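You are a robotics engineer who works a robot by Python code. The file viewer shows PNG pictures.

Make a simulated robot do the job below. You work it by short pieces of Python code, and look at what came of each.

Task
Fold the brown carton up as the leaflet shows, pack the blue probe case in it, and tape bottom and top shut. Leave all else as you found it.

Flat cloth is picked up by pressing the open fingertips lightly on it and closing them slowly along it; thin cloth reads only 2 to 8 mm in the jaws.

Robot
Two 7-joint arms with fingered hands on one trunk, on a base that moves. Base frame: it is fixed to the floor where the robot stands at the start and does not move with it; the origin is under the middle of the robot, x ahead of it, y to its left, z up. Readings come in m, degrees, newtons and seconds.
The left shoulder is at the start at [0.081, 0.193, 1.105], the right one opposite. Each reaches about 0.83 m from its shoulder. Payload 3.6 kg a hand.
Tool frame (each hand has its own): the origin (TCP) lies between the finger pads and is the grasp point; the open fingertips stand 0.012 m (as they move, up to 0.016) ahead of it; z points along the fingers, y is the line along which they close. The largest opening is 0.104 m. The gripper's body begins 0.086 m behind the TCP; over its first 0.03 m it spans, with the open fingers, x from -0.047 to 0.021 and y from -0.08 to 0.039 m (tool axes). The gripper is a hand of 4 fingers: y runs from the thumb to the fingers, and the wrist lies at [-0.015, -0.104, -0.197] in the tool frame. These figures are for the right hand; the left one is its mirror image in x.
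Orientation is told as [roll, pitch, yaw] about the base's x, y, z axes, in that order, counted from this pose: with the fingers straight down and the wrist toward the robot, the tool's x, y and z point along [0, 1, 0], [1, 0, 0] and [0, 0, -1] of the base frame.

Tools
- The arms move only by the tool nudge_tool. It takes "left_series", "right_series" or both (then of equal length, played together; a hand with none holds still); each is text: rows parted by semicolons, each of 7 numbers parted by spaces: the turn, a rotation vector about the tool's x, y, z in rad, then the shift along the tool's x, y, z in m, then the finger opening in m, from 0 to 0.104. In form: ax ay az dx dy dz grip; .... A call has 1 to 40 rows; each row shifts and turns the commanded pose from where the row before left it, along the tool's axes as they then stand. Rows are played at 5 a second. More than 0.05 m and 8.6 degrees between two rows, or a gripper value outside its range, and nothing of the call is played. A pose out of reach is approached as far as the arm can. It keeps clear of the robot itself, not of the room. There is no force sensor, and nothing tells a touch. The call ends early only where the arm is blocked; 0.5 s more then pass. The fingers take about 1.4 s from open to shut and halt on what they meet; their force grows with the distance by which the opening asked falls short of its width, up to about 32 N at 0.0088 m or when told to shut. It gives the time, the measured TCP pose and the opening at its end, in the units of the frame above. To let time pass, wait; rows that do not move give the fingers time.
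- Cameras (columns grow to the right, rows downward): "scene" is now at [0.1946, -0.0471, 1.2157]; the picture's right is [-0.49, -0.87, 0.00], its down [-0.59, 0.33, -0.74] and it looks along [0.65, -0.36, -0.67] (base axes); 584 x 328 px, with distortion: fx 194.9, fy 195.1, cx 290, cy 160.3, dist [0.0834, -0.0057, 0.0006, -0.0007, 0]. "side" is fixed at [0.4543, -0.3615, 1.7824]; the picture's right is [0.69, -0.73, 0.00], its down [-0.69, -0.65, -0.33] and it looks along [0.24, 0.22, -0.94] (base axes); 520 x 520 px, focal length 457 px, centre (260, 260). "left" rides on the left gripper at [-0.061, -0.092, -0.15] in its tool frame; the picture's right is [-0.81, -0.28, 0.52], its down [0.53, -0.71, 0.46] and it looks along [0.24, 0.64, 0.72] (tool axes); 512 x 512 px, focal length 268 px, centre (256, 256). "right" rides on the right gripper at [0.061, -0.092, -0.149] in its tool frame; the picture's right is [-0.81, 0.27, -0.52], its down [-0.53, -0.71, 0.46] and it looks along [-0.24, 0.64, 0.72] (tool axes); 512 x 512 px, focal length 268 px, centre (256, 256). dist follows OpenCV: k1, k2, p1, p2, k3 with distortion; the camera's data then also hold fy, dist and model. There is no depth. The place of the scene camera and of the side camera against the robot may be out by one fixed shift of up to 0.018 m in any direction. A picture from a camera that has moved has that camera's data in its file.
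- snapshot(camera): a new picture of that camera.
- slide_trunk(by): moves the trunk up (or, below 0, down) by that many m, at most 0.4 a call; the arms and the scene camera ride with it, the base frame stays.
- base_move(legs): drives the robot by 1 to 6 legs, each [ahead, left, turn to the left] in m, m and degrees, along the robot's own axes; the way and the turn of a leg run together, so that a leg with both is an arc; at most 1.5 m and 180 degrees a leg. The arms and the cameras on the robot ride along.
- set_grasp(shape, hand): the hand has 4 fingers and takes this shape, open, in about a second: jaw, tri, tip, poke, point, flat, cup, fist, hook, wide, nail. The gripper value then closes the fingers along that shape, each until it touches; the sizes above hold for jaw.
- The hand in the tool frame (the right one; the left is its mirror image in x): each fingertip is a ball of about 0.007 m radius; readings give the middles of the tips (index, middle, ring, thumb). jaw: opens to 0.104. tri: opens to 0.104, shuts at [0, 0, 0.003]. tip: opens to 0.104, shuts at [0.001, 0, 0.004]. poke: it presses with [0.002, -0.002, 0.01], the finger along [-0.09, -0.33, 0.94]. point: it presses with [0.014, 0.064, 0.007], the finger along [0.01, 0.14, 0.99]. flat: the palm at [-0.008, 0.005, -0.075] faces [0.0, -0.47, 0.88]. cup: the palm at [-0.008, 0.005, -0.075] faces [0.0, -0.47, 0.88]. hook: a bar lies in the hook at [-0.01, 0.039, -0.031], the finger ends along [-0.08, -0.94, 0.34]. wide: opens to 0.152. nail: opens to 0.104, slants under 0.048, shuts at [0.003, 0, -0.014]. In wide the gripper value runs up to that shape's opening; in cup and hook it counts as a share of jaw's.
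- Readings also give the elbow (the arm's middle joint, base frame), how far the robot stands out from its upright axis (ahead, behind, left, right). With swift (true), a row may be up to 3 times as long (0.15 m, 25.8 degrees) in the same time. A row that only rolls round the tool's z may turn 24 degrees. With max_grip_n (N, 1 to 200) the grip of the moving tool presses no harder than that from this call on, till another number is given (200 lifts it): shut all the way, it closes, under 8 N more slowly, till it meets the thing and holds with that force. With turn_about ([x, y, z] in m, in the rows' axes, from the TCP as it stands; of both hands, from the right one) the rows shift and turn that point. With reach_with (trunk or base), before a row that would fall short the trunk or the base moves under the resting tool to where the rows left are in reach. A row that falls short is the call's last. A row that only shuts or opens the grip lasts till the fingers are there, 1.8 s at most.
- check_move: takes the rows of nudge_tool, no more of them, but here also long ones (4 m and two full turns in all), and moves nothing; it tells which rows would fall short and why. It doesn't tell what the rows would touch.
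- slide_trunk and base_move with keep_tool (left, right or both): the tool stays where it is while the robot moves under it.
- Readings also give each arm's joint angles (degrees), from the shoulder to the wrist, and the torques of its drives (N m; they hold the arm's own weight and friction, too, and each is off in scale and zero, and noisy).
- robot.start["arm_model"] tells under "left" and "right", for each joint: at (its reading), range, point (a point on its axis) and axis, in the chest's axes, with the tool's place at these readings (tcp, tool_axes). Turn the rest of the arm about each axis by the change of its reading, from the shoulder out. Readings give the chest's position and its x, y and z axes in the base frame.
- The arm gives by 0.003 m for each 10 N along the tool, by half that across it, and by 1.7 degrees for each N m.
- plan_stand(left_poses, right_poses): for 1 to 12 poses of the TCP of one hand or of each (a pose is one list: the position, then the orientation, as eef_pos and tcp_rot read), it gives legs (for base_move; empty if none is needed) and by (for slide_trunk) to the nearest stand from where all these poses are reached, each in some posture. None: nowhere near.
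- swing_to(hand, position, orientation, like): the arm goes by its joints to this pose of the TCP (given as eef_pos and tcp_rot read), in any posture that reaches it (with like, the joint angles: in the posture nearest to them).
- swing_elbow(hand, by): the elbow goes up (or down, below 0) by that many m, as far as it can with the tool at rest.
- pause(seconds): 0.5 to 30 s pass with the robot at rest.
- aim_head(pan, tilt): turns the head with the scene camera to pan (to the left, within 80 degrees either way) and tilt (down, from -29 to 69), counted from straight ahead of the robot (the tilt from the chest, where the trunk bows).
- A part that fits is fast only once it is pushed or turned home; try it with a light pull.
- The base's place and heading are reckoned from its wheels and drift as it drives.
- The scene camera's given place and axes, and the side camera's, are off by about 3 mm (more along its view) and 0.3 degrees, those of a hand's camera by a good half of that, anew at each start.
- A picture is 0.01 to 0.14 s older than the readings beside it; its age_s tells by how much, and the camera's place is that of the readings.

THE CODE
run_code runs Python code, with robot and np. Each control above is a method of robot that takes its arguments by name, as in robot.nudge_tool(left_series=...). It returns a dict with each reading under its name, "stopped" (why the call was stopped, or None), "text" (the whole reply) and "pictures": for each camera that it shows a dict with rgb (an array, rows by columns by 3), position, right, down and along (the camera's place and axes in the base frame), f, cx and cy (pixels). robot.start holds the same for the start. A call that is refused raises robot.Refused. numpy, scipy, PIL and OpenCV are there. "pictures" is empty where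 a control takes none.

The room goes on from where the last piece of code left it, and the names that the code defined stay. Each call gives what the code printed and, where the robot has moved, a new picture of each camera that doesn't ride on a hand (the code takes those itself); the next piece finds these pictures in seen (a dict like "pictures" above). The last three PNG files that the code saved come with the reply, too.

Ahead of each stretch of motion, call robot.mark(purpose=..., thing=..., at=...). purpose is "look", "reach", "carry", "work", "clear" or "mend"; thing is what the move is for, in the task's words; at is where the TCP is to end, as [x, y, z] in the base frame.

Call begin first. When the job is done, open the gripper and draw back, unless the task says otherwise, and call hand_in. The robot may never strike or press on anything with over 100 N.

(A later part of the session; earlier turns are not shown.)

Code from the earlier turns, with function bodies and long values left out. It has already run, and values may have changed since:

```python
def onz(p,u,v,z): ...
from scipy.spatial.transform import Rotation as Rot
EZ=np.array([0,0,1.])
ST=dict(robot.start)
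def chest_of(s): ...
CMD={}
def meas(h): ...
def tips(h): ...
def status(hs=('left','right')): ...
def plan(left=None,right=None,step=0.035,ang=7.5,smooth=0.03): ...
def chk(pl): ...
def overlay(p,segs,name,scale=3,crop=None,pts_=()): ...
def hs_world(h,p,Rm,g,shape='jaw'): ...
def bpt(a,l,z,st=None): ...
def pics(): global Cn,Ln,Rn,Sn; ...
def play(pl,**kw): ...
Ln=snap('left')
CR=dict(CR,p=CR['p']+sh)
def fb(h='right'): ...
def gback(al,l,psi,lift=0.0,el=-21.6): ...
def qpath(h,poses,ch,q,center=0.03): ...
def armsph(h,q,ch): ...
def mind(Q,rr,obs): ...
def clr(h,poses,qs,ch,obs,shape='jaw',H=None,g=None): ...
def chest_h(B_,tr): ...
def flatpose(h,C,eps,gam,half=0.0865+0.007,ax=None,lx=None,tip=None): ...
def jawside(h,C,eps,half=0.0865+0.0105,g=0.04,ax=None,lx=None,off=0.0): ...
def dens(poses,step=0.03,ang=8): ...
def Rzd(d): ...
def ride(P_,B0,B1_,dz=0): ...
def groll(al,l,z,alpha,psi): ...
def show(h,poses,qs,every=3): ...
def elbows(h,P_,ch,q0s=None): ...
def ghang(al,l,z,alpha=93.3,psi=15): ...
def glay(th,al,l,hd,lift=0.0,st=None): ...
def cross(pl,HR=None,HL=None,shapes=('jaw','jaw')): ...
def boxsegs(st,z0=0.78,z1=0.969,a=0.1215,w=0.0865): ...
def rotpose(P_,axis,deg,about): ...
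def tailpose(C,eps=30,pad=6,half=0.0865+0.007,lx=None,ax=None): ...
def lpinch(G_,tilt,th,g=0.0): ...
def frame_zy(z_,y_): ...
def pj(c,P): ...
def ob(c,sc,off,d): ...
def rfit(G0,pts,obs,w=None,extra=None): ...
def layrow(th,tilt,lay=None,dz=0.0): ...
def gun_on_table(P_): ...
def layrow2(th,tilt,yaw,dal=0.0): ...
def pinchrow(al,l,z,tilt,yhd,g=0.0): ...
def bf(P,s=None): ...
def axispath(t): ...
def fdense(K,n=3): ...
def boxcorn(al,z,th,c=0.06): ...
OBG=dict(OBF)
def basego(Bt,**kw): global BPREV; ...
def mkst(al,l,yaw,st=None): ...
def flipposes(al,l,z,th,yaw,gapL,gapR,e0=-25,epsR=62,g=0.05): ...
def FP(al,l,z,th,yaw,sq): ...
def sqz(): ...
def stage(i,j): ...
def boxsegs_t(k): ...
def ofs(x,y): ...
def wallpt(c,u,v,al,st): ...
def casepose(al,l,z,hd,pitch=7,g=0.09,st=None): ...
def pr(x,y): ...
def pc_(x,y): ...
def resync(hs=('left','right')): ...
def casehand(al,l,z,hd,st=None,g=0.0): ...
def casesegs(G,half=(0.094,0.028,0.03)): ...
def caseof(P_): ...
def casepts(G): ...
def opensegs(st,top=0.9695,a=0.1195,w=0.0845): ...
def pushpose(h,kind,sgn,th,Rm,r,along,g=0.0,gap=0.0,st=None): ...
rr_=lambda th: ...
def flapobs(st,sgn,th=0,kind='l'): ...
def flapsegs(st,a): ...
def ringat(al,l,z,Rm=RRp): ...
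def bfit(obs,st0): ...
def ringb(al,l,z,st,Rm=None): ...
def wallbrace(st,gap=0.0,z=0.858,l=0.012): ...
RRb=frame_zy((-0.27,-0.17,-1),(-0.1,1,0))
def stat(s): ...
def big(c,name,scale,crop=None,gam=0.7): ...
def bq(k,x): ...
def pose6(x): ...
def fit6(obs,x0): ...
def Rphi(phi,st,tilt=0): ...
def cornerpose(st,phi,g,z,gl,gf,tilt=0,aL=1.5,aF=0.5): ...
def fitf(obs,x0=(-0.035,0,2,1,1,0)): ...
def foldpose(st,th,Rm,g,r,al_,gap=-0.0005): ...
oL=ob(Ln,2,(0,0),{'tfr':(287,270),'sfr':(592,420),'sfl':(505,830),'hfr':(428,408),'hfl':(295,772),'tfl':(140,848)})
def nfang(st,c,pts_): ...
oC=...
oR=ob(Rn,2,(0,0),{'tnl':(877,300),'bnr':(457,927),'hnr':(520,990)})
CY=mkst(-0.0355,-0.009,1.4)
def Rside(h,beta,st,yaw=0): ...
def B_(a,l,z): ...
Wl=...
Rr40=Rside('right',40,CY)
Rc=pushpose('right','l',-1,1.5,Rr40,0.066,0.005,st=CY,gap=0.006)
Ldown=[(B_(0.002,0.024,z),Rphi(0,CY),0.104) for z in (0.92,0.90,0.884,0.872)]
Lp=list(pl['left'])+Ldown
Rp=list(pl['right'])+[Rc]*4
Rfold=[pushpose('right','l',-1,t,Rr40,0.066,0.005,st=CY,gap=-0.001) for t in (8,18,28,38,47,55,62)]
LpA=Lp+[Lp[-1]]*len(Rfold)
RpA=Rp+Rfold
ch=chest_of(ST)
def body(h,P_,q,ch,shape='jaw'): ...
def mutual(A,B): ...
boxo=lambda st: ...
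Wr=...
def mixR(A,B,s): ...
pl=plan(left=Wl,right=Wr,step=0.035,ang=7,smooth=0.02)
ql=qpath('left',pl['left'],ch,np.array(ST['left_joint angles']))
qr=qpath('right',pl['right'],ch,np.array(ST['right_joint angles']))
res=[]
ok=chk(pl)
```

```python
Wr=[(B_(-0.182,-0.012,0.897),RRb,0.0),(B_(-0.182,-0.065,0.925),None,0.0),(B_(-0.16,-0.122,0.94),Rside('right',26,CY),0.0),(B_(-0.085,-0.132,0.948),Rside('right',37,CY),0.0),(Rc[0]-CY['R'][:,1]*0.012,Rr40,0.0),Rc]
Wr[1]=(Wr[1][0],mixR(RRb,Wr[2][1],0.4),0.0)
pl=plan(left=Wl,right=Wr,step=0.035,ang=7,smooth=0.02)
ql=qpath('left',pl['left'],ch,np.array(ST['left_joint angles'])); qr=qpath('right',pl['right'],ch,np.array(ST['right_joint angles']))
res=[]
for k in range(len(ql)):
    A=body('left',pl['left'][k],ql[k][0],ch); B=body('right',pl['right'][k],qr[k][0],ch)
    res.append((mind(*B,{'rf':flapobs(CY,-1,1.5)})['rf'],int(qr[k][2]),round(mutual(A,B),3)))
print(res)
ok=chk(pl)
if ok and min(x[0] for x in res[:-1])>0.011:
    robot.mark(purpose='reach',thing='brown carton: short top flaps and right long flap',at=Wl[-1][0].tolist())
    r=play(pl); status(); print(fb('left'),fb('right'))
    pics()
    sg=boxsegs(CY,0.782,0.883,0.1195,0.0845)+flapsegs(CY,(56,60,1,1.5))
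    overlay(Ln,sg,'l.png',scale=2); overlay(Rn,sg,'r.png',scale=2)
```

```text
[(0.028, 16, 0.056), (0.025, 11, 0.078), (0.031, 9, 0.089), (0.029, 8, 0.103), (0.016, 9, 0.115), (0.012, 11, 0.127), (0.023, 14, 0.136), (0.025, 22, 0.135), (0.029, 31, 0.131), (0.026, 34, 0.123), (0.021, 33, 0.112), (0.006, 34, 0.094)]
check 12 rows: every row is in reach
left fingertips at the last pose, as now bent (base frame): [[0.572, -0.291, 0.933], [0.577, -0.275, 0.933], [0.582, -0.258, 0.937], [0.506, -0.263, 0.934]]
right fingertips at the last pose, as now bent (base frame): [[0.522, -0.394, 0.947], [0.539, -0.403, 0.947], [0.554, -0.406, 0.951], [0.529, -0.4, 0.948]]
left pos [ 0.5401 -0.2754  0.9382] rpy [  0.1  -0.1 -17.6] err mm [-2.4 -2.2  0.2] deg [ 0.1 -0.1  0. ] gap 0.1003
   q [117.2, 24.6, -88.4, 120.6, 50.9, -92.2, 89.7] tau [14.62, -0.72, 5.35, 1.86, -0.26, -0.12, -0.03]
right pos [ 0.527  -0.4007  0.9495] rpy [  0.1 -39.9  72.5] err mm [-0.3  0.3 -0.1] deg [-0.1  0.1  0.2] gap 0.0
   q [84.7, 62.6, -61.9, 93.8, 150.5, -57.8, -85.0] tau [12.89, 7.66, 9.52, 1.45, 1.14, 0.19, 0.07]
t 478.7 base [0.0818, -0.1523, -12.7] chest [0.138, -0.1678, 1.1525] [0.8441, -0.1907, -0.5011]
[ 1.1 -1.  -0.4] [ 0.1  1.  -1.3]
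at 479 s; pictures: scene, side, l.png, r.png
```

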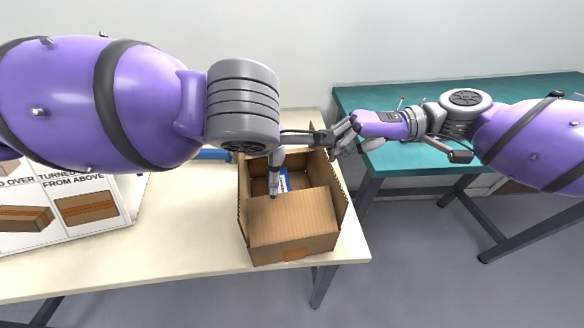

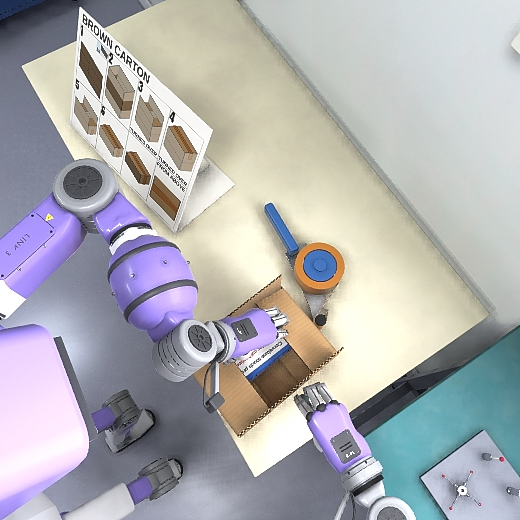

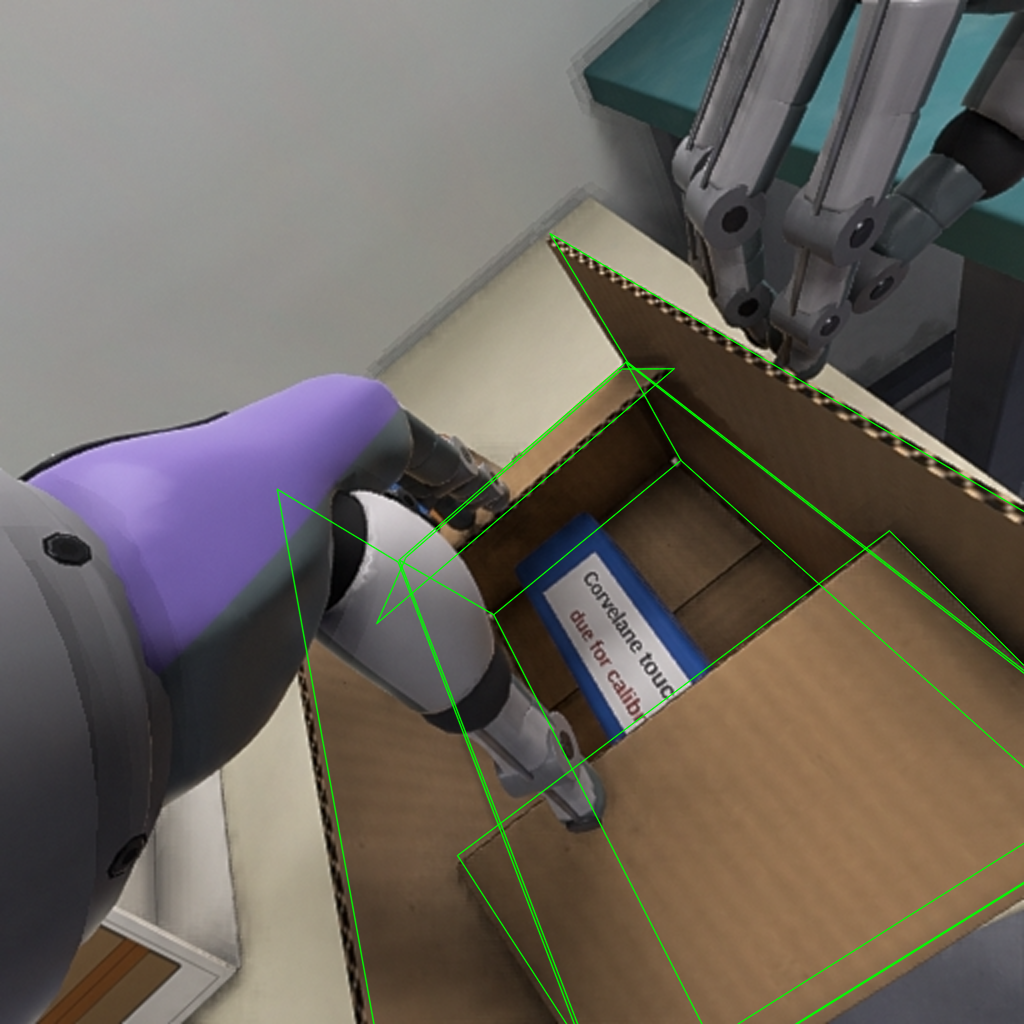

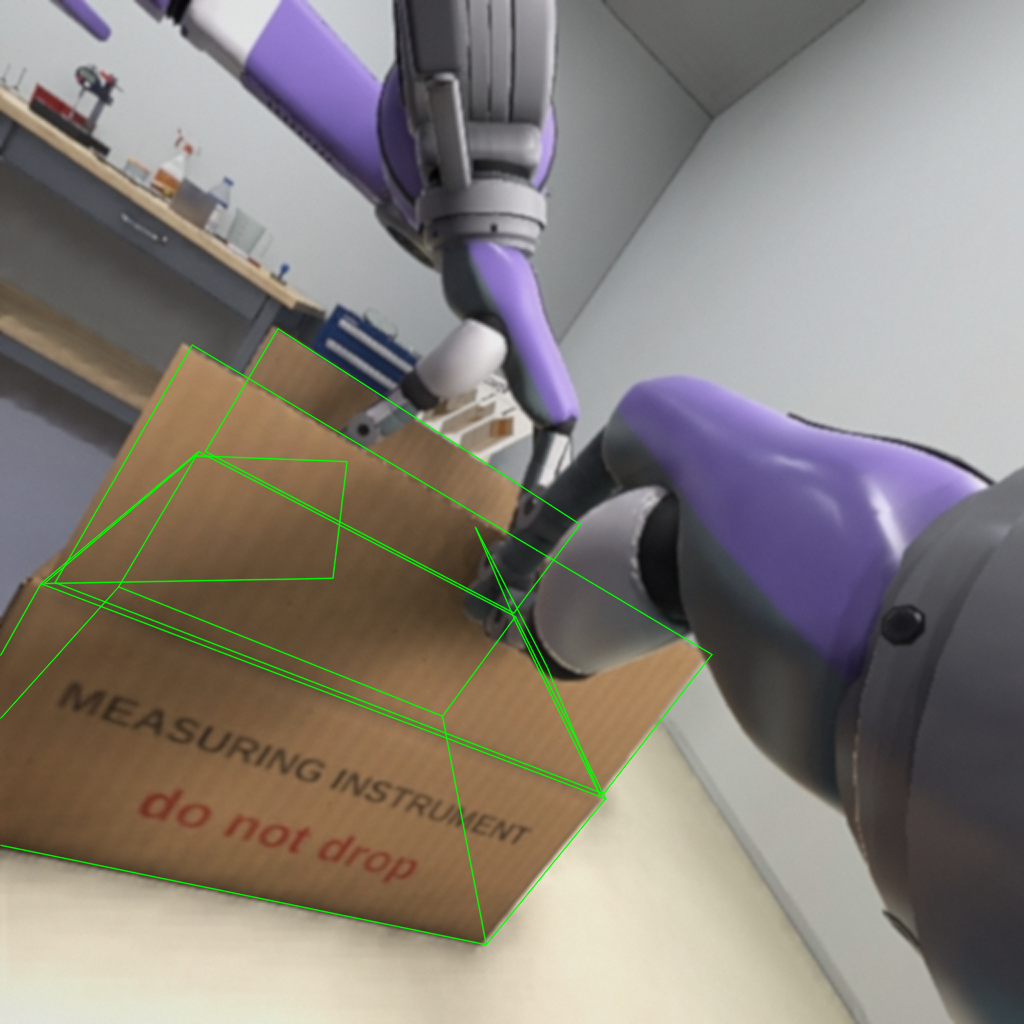

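```python
print(bf(tips('left'),CY))
Ld=[(B_(a,0.022,z),Rphi(0,CY),0.104) for a,z in ((0.0045,0.933),(0.004,0.92),(0.003,0.903),(0.002,0.885),(0.002,0.869))]
robot.mark(purpose='work',thing='brown carton: short top flaps',at=Ld[-1][0].tolist())
r=play({'left':Ld}); status(('left',)); print(fb('left'),bf(tips('left'),CY))
pics()
sg=boxsegs(CY,0.782,0.883,0.1195,0.0845)+flapsegs(CY,(108,108,1,1.5))
overlay(Ln,sg,'l.png',scale=2)
```

```text
[[ 0.0539  0.0051  0.9347]
 [ 0.0592  0.0209  0.9343]
 [ 0.0626  0.0379  0.9388]
 [-0.059   0.0286  0.9363]]
left pos [ 0.5403 -0.2748  0.8721] rpy [  0.4  -0.1 -17.5] err mm [-2.2 -1.6  3.1] deg [ 0.4 -0.2  0.1] gap 0.0979
   q [110.6, 24.4, -94.6, 118.7, 41.2, -87.8, 92.0] tau [10.52, -1.27, 3.49, 2.22, 0.2, 0.3, 0.12]
t 480.2 base [0.0819, -0.1522, -12.7] chest [0.1379, -0.1674, 1.1527] [0.8443, -0.1908, -0.5007]
[-0.4  2.   7.6] [[ 0.0548  0.0049  0.8688]
 [ 0.0615  0.0212  0.8682]
 [ 0.0627  0.0386  0.8728]
 [-0.0598  0.0297  0.8708]]
at 480 s; pictures: scene, side, l.png
```

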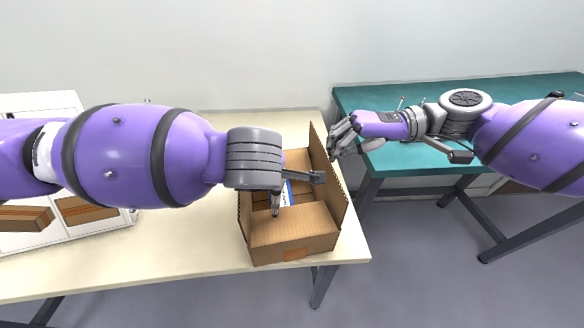

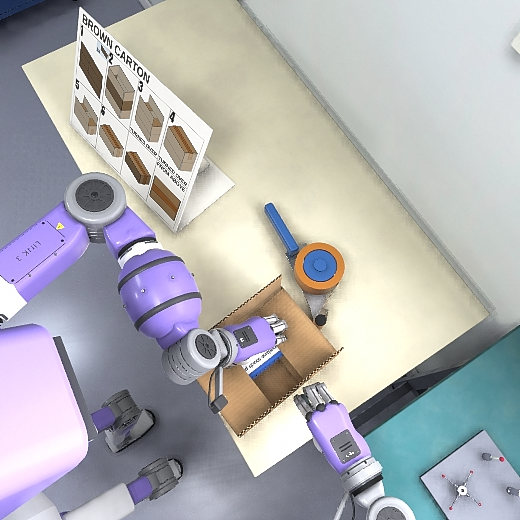

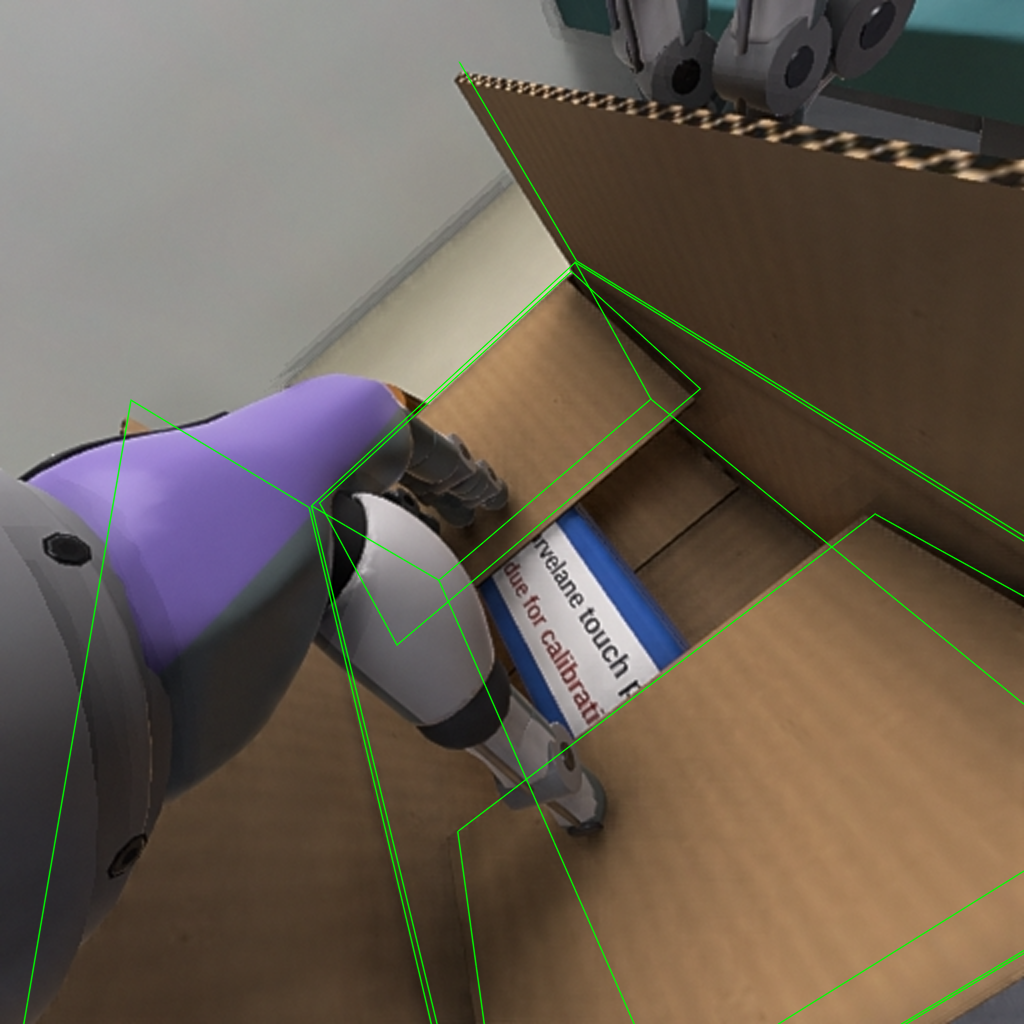

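```python
Lh=(B_(0.002,0.022,0.8645),Rphi(0,CY),0.104)
Rfold=[pushpose('right','l',-1,t,Rr40,0.066,0.005,st=CY,gap=-0.002) for t in (1,10,20,30,39,48,56,63)]
robot.mark(purpose='work',thing='brown carton: right long top flap',at=Rfold[-1][0].tolist())
r=play({'left':[Lh]*4,'right':Rfold[:4]}); status(); print(fb('left'),fb('right'))
pics()
sg=boxsegs(CY,0.782,0.883,0.1195,0.0845)+flapsegs(CY,(111,111,1,30))
overlay(Rn,sg,'r.png',scale=2)
```

```text
left pos [ 0.5411 -0.2748  0.8699] rpy [  0.1  -1.1 -17.2] err mm [-1.4 -1.6  5.4] deg [-0.2 -1.1  0.4] gap 0.0957
   q [110.4, 24.5, -94.7, 119.1, 40.0, -88.0, 92.6] tau [8.43, -0.92, 1.27, 1.46, 1.03, 0.32, 0.12]
right pos [ 0.5318 -0.3617  0.9459] rpy [  0.  -39.6  72.6] err mm [-1.4 -1.6  0.6] deg [-0.4  0.1  0.2] gap 0.0
   q [83.4, 59.4, -60.4, 98.0, 145.3, -52.4, -80.1] tau [12.58, 3.18, 8.98, 3.13, 1.66, 0.51, 0.1]
t 481.6 base [0.0818, -0.1523, -12.7] chest [0.1377, -0.1673, 1.1503] [0.8437, -0.1905, -0.5018]
[-0.6  2.3 14.7] [-1.  -6.8 -1. ]
at 482 s; pictures: scene, side, r.png
```

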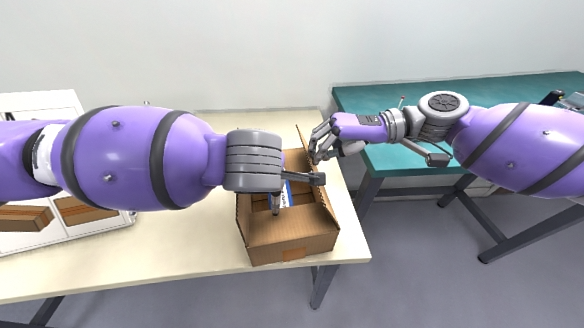

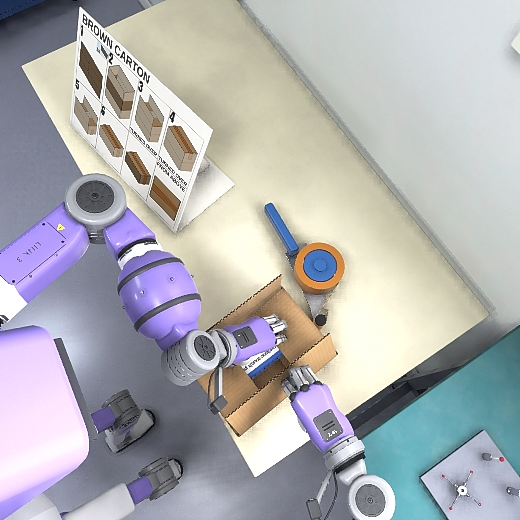

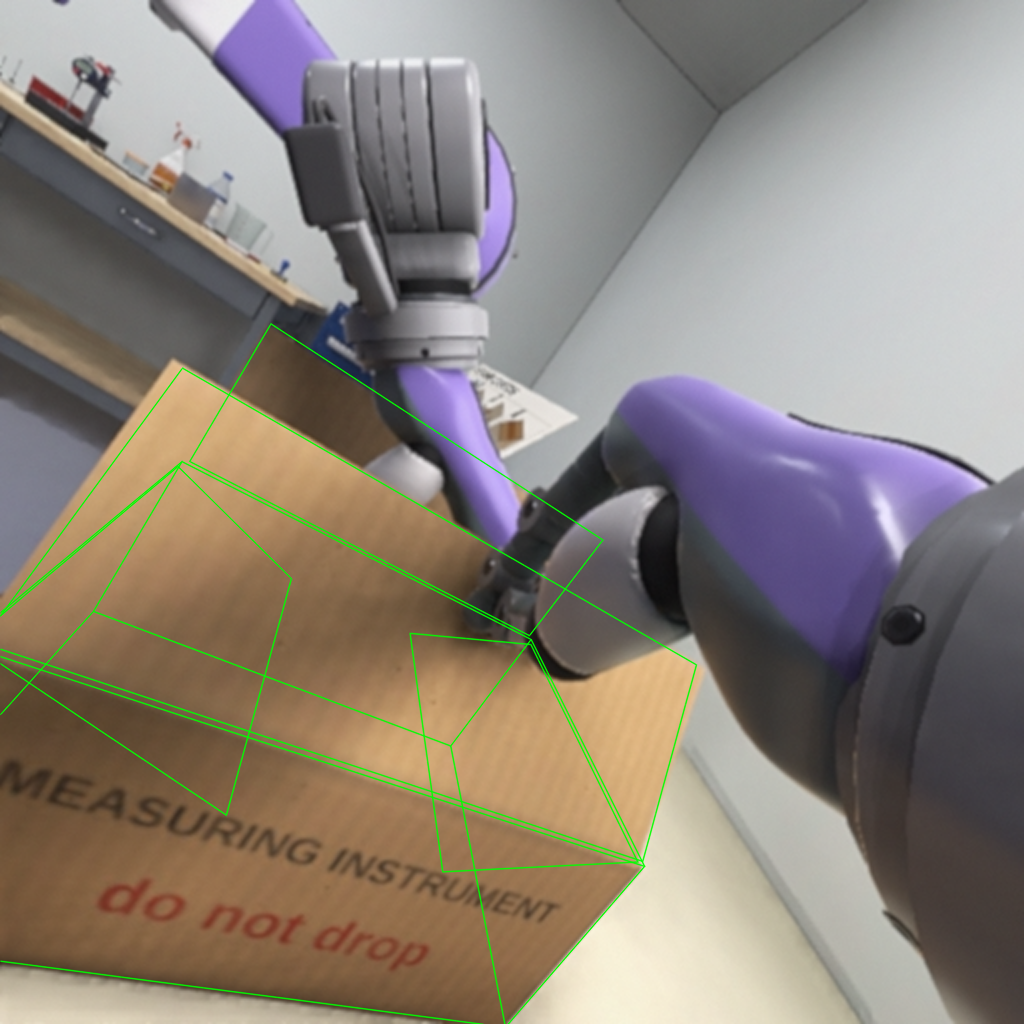

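```python
Rfold=[pushpose('right','l',-1,t,Rr40,0.066,0.005,st=CY,gap=-0.003) for t in (39,48,56,63)]
r=play({'right':Rfold}); status(('right',)); print(fb('left'),fb('right'))
pics()
sg=boxsegs(CY,0.782,0.883,0.1195,0.0845)+flapsegs(CY,(111,111,1,62))
overlay(Ln,sg,'l.png',scale=2)
```

```text
right pos [ 0.5377 -0.3282  0.9262] rpy [  0.1 -39.8  72.5] err mm [-0.3 -1.9  2.4] deg [-0.2  0.1  0.2] gap 0.0
   q [81.6, 55.3, -61.7, 99.2, 141.9, -47.5, -79.3] tau [11.69, 4.18, 7.23, 2.43, 0.64, 0.33, 0.05]
t 484.8 base [0.0818, -0.1522, -12.7] chest [0.1378, -0.1669, 1.1503] [0.8437, -0.1905, -0.5018]
[-0.2  1.3 13.1] [-0.7 -4.2  3.4]
at 485 s; pictures: scene, side, l.png
```

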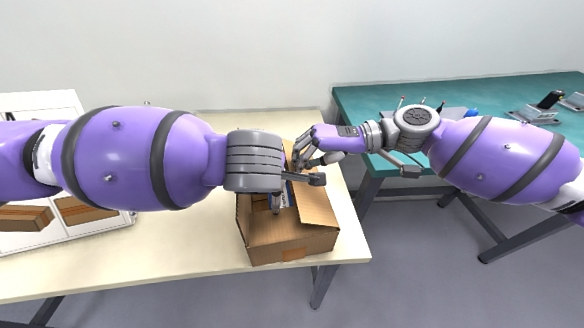

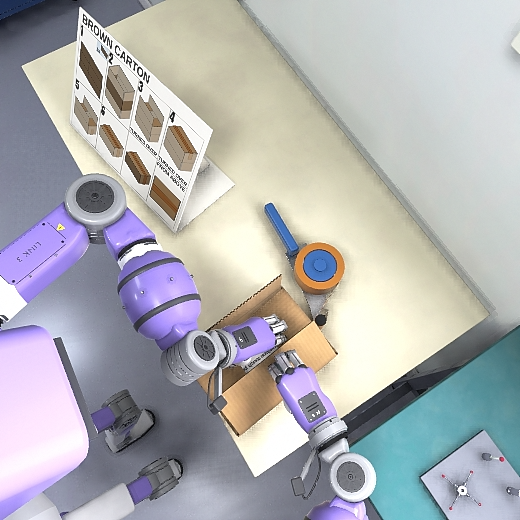

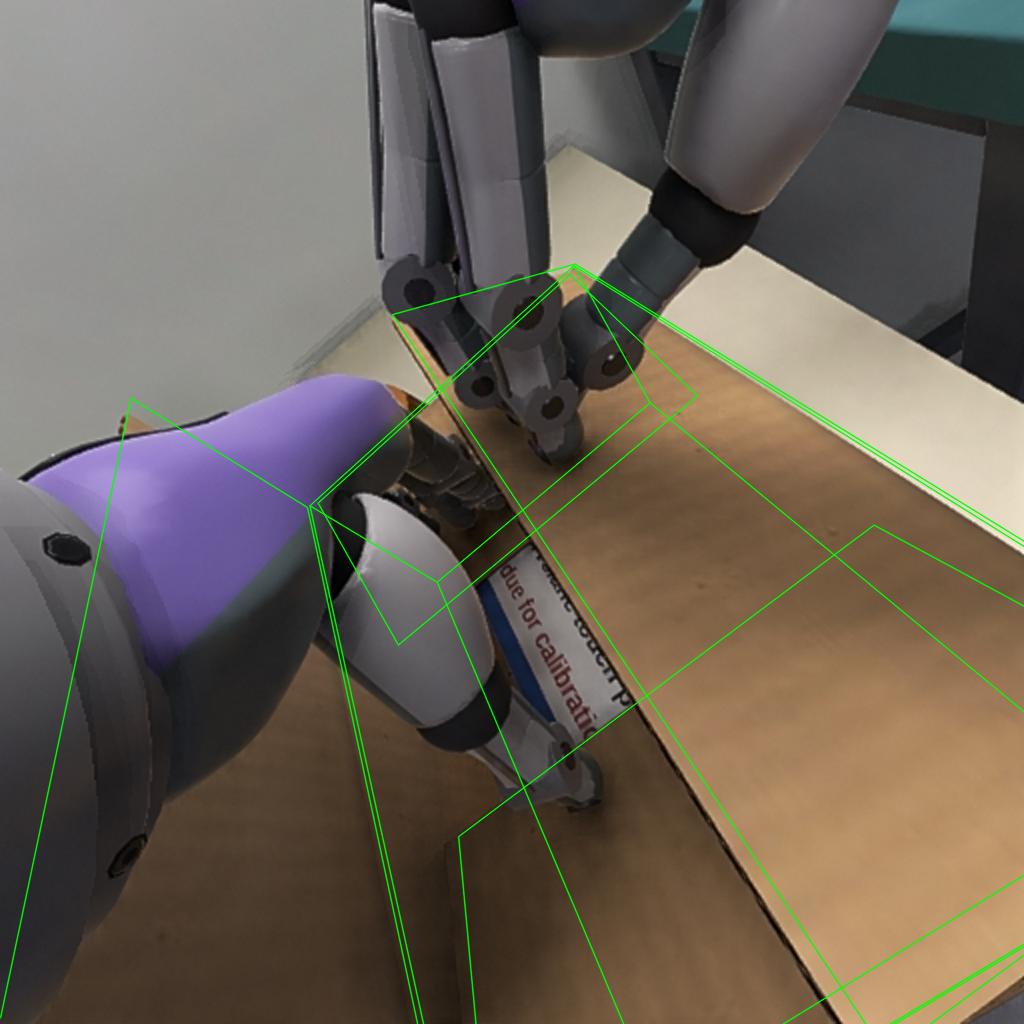

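```python
CY=mkst(-0.0355,-0.0075,1.4)
def Rroll(beta,st,phi=0):
    Rm=Rphi(phi,st); return Rot.from_rotvec(-st['R'][:,0]*np.radians(beta)).as_matrix()@Rm
Rl15=Rroll(15,CY); print(np.round(CY['R'].T@Rl15,2), np.round(CR['R'].T@pinchrow(0.192,0.252,0.8085,7,0)[1],2))
Lc=pushpose('left','l',1,0,Rl15,0.066,-0.02,st=CY,gap=0.006)
Wl=[(B_(0.002,0.022,0.895),Rphi(0,CY),0.104),(B_(0.0,0.028,0.945),Rroll(0,CY),0.09),(B_(-0.004,0.04,0.988),Rroll(3,CY),0.06),(B_(-0.015,0.108,0.992),Rroll(12,CY),0.01),(Lc[0]+CY['R'][:,1]*0.008+EZ*0.015,Rl15,0.0),Lc]
pl=plan(left=Wl,step=0.026,ang=7,smooth=0.015); Lp=list(pl['left']); n=len(Lp)
thR=[63,63,63,63,70,77,84,90]; thR+= [90]*(n-len(thR))
Rp=[pushpose('right','l',-1,t,Rr40,0.066-0.008*(t-63)/27,0.005+0.01*(t-63)/27,st=CY,gap=-0.003) for t in thR]
Rp[:4]=[tuple(CMD['right'])]*4
Rp[8:]=[(Rp[7][0]-EZ*0.002,Rr40,0.0)]*(n-8)
thL=[8,18,28,38,47,56,65,74,82,90]
Lf=[pushpose('left','l',1,t,Rl15,0.066-0.01*np.clip((t-50)/40,0,1),-0.02,st=CY,gap=-0.003) for t in thL]
LpA=Lp+Lf; RpA=Rp+[Rp[-1]]*len(Lf)
ch=chest_of(ST); ql=qpath('left',LpA,ch,np.array(ST['left_joint angles'])); qr=qpath('right',RpA,ch,np.array(ST['right_joint angles']))
for k in range(len(LpA)):
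    A=body('left',LpA[k],ql[k][0],ch); B=body('right',RpA[k],qr[k][0],ch); tl=0 if k<n else thL[k-n]; tr_=thR[min(k,n-1)]
    print(k,bf(LpA[k][0],CY),round(LpA[k][2],3),mind(*A,{'lf':flapobs(CY,1,tl),'rf':flapobs(CY,-1,tr_),'leaf':OBG['leaflet']}),int(ql[k][2]),'|',bf(RpA[k][0],CY),mind(*B,{'lf':flapobs(CY,1,tl),'teal':OBG['teal']}),int(qr[k][2]),'mut %.3f'%mutual(A,B))
```

```text
[[ 0.17  0.99  0.  ]
 [ 0.95 -0.16 -0.26]
 [-0.26  0.04 -0.97]] [[-0.    1.    0.  ]
 [ 0.99  0.   -0.12]
 [-0.12  0.   -0.99]]
0 [0.0019 0.0219 0.89  ] 0.104 {'lf': 0.017, 'rf': 0.006, 'leaf': 0.205} 24 | [ 0.005  -0.0328  0.9238] {'lf': 0.099, 'teal': 0.074} 44 mut 0.018
1 [0.0012 0.0245 0.9155] 0.098 {'lf': 0.026, 'rf': 0.011, 'leaf': 0.216} 23 | [ 0.005  -0.0328  0.9238] {'lf': 0.099, 'teal': 0.074} 42 mut 0.026
2 [0.0001 0.0278 0.9408] 0.091 {'lf': 0.026, 'rf': 0.019, 'leaf': 0.228} 22 | [ 0.005  -0.0328  0.9238] {'lf': 0.099, 'teal': 0.074} 41 mut 0.031
3 [-0.0019  0.0337  0.9656] 0.076 {'lf': 0.022, 'rf': 0.041, 'leaf': 0.238} 20 | [ 0.005  -0.0328  0.9238] {'lf': 0.099, 'teal': 0.074} 41 mut 0.039
4 [-0.0048  0.0454  0.9864] 0.057 {'lf': 0.015, 'rf': 0.071, 'leaf': 0.247} 18 | [ 0.0076 -0.0281  0.9175] {'lf': 0.094, 'teal': 0.068} 42 mut 0.047
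5 [-0.0088  0.0697  0.9897] 0.038 {'lf': 0.01, 'rf': 0.095, 'leaf': 0.251} 13 | [ 0.0102 -0.0259  0.9107] {'lf': 0.092, 'teal': 0.061} 42 mut 0.070
6 [-0.0129  0.0949  0.9912] 0.02 {'lf': 0.012, 'rf': 0.12, 'leaf': 0.259} 9 | [ 0.0128 -0.0249  0.9039] {'lf': 0.091, 'teal': 0.054} 42 mut 0.096
7 [-0.0179  0.112   0.9775] 0.004 {'lf': 0.011, 'rf': 0.129, 'leaf': 0.243} 6 | [ 0.015  -0.0249  0.8976] {'lf': 0.091, 'teal': 0.047} 42 mut 0.113
8 [-0.02    0.1073  0.9532] 0.0 {'lf': 0.006, 'rf': 0.111, 'leaf': 0.241} 5 | [ 0.015  -0.0249  0.8956] {'lf': 0.091, 'teal': 0.045} 42 mut 0.106
9 [-0.02    0.0889  0.9536] 0.0 {'lf': -0.003, 'rf': 0.097, 'leaf': 0.245} 6 | [ 0.015  -0.0249  0.8956] {'lf': 0.084, 'teal': 0.045} 42 mut 0.088
10 [-0.02    0.0772  0.9522] 0.0 {'lf': -0.003, 'rf': 0.087, 'leaf': 0.239} 7 | [ 0.015  -0.0249  0.8956] {'lf': 0.07, 'teal': 0.045} 42 mut 0.076
11 [-0.02    0.0658  0.9489] 0.0 {'lf': -0.003, 'rf': 0.076, 'leaf': 0.232} 8 | [ 0.015  -0.0249  0.8956] {'lf': 0.056, 'teal': 0.045} 42 mut 0.065
12 [-0.02    0.0552  0.9441] 0.0 {'lf': -0.003, 'rf': 0.066, 'leaf': 0.226} 9 | [ 0.015  -0.0249  0.8956] {'lf': 0.042, 'teal': 0.045} 42 mut 0.055
13 [-0.02    0.0458  0.9382] 0.0 {'lf': -0.003, 'rf': 0.055, 'leaf': 0.221} 10 | [ 0.015  -0.0249  0.8956] {'lf': 0.032, 'teal': 0.045} 42 mut 0.045
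14 [-0.02    0.0382  0.9303] 0.0 {'lf': -0.003, 'rf': 0.044, 'leaf': 0.215} 11 | [ 0.015  -0.0249  0.8956] {'lf': 0.024, 'teal': 0.045} 42 mut 0.036
15 [-0.02    0.032   0.9216] 0.0 {'lf': -0.003, 'rf': 0.033, 'leaf': 0.21} 12 | [ 0.015  -0.0249  0.8956] {'lf': 0.016, 'teal': 0.045} 42 mut 0.030
16 [-0.02    0.0259  0.912 ] 0.0 {'lf': -0.003, 'rf': 0.022, 'leaf': 0.205} 13 | [ 0.015  -0.0249  0.8956] {'lf': 0.014, 'teal': 0.045} 42 mut 0.024
17 [-0.02    0.0211  0.9049] 0.0 {'lf': -0.003, 'rf': 0.014, 'leaf': 0.201} 14 | [ 0.015  -0.0249  0.8956] {'lf': 0.009, 'teal': 0.045} 42 mut 0.018
18 [-0.02    0.0167  0.8975] 0.0 {'lf': -0.003, 'rf': 0.005, 'leaf': 0.198} 15 | [ 0.015  -0.0249  0.8956] {'lf': 0.012, 'teal': 0.045} 42 mut 0.014
at 485 s; pictures: none, as the robot has not moved
```

```python
Rl15=Rroll(10,CY,-14)
Lc=pushpose('left','l',1,0,Rl15,0.066,-0.02,st=CY,gap=0.006)
Wl=[(B_(0.002,0.022,0.895),Rphi(0,CY),0.104),(B_(0.0,0.028,0.945),Rroll(0,CY),0.09),(B_(-0.004,0.04,0.991),Rroll(2,CY,-5),0.06),(B_(-0.015,0.110,0.994),Rroll(8,CY,-12),0.01),(Lc[0]+CY['R'][:,1]*0.008+EZ*0.015,Rl15,0.0),Lc]
pl=plan(left=Wl,step=0.026,ang=7,smooth=0.015); Lp=list(pl['left']); n=len(Lp)
Rp=Rp[:8]+[Rp[-1]]*(n-8)
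Lf=[pushpose('left','l',1,t,Rl15,0.066-0.012*np.clip((t-50)/40,0,1),-0.02,st=CY,gap=-0.003) for t in thL]
LpA=Lp+Lf; RpA=Rp+[Rp[-1]]*len(Lf)
ql=qpath('left',LpA,ch,np.array(ST['left_joint angles'])); qr=qpath('right',RpA,ch,np.array(ST['right_joint angles']))
out=[]
for k in range(len(LpA)):
    A=body('left',LpA[k],ql[k][0],ch); B=body('right',RpA[k],qr[k][0],ch); tl=0 if k<n else thL[k-n]; tr_=thR[min(k,len(thR)-1)]
    m=mind(*A,{'lf':flapobs(CY,1,tl),'rf':flapobs(CY,-1,tr_)}); out.append((m['lf'],m['rf'],int(ql[k][2]),round(mutual(A,B),3)))
print(out)
ok=chk({'left':LpA,'right':RpA})
if ok and min(o[0] for o in out[:n-1])>0.007:
    robot.mark(purpose='reach',thing='brown carton: left long top flap',at=Lc[0].tolist())
    r=play({'left':Lp,'right':Rp}); status(); print(fb('left'),fb('right'))
    pics()
    sg=boxsegs(CY,0.782,0.883,0.1195,0.0845)+flapsegs(CY,(90,90,0,90))
    overlay(Ln,sg,'l.png',scale=2); overlay(Rn,sg,'r.png',scale=2)
```

```text
[(0.017, 0.006, 24, 0.018), (0.025, 0.009, 23, 0.025), (0.026, 0.015, 22, 0.031), (0.024, 0.032, 21, 0.034), (0.022, 0.061, 19, 0.036), (0.016, 0.087, 16, 0.055), (0.012, 0.108, 12, 0.078), (0.014, 0.131, 10, 0.104), (0.014, 0.13, 7, 0.116), (0.006, 0.114, 7, 0.107), (-0.003, 0.097, 8, 0.087), (-0.003, 0.087, 9, 0.075), (-0.003, 0.076, 10, 0.063), (-0.003, 0.066, 11, 0.052), (-0.003, 0.055, 12, 0.041), (-0.003, 0.045, 12, 0.033), (-0.003, 0.034, 13, 0.026), (-0.003, 0.023, 14, 0.019), (-0.003, 0.015, 14, 0.015), (-0.003, 0.009, 15, 0.013)]
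check 20 rows: every row is in reach
left fingertips at the last pose, as now bent (base frame): [[0.564, -0.303, 0.897], [0.575, -0.29, 0.893], [0.584, -0.275, 0.895], [0.471, -0.241, 0.89]]
right fingertips at the last pose, as now bent (base frame): [[0.543, -0.316, 0.892], [0.56, -0.32, 0.893], [0.575, -0.325, 0.897], [0.551, -0.32, 0.895]]
left pos [ 0.531  -0.1815  0.9542] rpy [ -9.2  -4.  -31. ] err mm [-2.7 -2.2  0.6] deg [-0.  -0.   0.3] gap 0.0
   q [111.6, 55.3, -80.8, 137.1, 54.2, -70.1, 70.7] tau [11.03, 0.09, 5.29, 1.91, -0.34, 0.3, 0.05]
right pos [ 0.5473 -0.3198  0.898 ] rpy [  0.  -40.1  72.5] err mm [-1.7  0.2  2.4] deg [ 0.1 -0.   0.1] gap 0.0
   q [79.4, 51.5, -61.7, 95.1, 140.8, -47.7, -82.4] tau [12.31, 6.47, 6.9, 0.88, -0.04, 0.33, -0.02]
t 490.1 base [0.0818, -0.1523, -12.7] chest [0.1386, -0.1663, 1.15] [0.8429, -0.1905, -0.5032]
[ 0.5 -0.3 -0.6] [-1.   1.3  4.9]
at 490 s; pictures: scene, side, l.png, r.png
```

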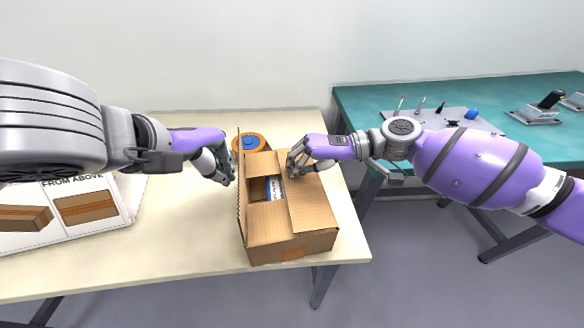

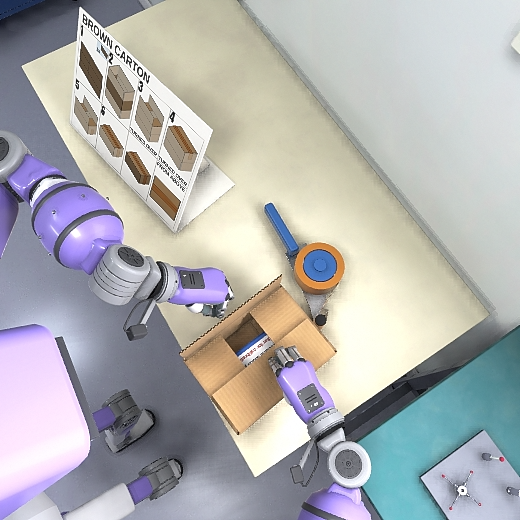

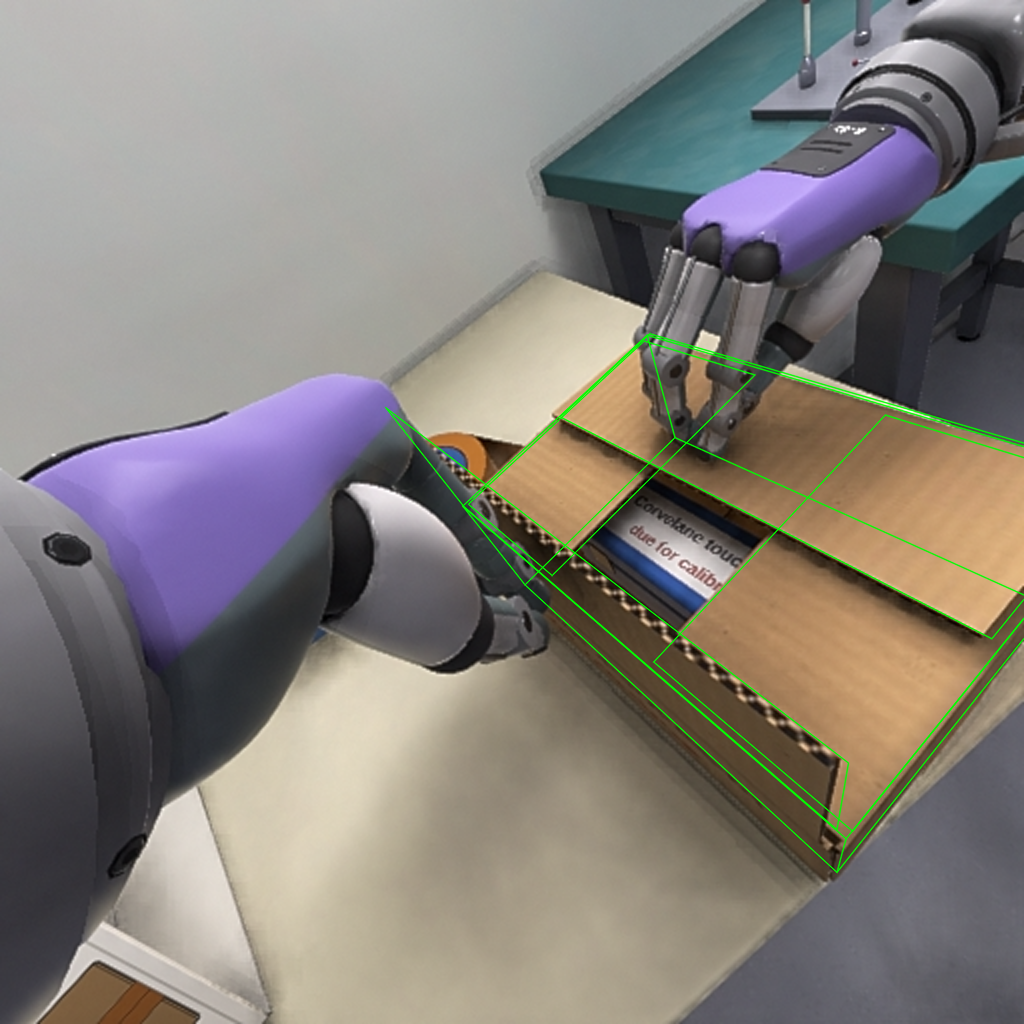

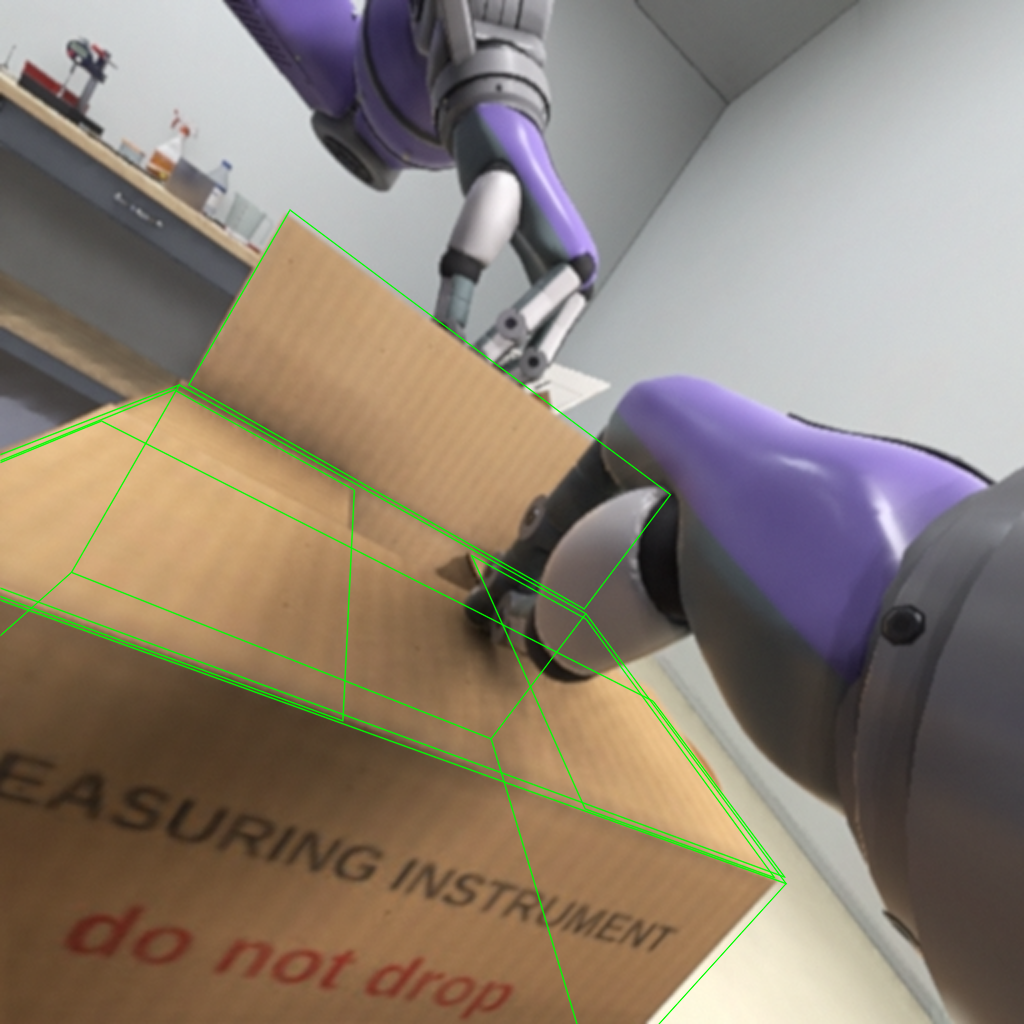

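```python
Rh=(CMD['right'][0]-EZ*0.005,Rr40,0.0)
L1=pushpose('left','l',1,0,Rl15,0.066,-0.02,st=CY,gap=0.002)
robot.mark(purpose='work',thing='brown carton: left long top flap',at=Lf[-1][0].tolist())
r=play({'left':[L1]+Lf[:3],'right':[Rh]*4}); print(fb('left'),fb('right'),np.round((meas('right')[0]-CMD['right'][0])*1000,1))
pics()
sg=boxsegs(CY,0.782,0.883,0.1195,0.0845)+flapsegs(CY,(90,90,28,90))
overlay(Ln,sg,'l.png',scale=2)
```

```text
[-2.1  4.8  3.9] [ 0.9 -1.2  5.8] [-1.  -0.1  3. ]
at 492 s; pictures: scene, side, l.png
```

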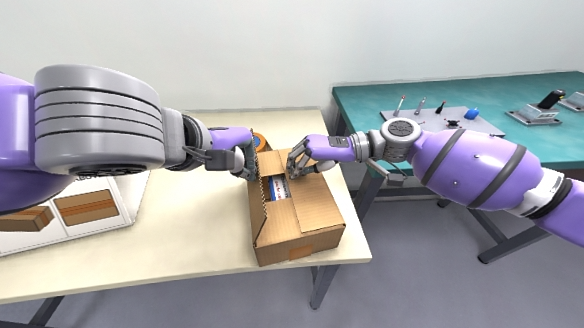

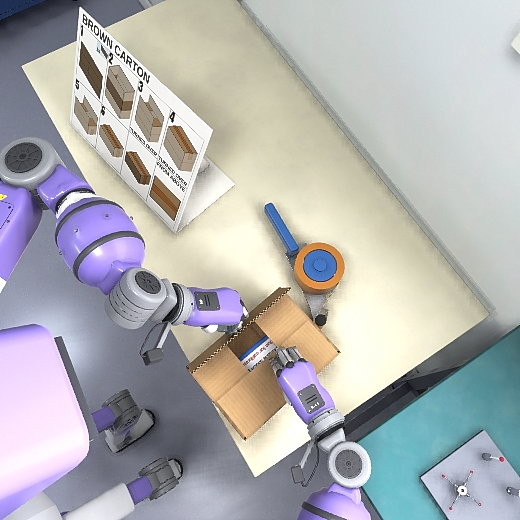

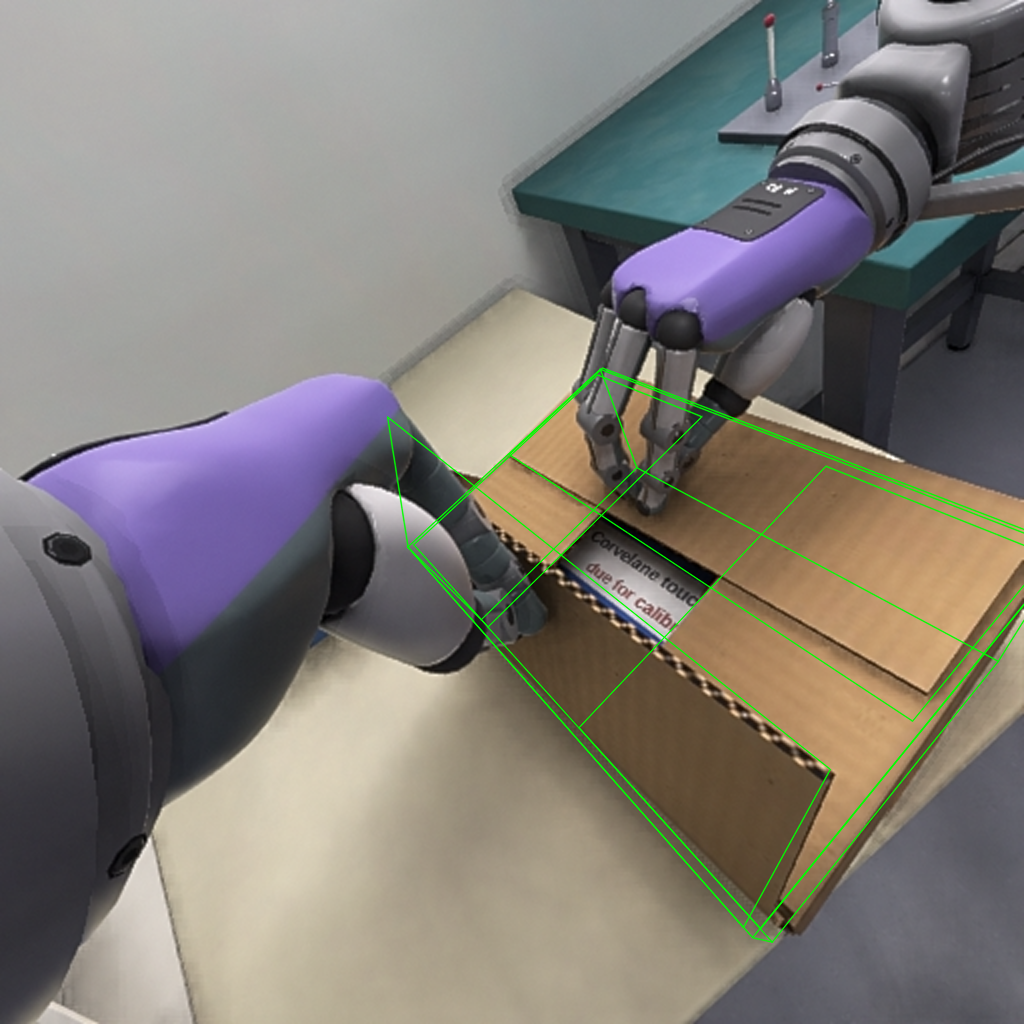

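```python
big(Cn,'c.png',6,(220,130,380,280))
robot.mark(purpose='work',thing='brown carton: right long top flap',at=(CMD['right'][0]-EZ*0.005).tolist())
r=play({'right':[(CMD['right'][0]-EZ*0.005,Rr40,0.0)]}); print(fb('left'),fb('right'),np.round((meas('right')[0]-CMD['right'][0])*1000,1),bf(tips('right'),CY))
pics(); big(Ln,'l.png',2); big(Cn,'c.png',6,(220,130,380,280))
```

```text
[0.3 4.2 2. ] [ 1.3 -3.2 15.4] [-0.1 -1.2  6.6] [[ 0.0094 -0.0225  0.8901]
 [ 0.0276 -0.0215  0.892 ]
 [ 0.0419 -0.0302  0.8933]
 [ 0.0183 -0.026   0.8932]]
at 492 s; pictures: scene, side, l.png, c.png
```

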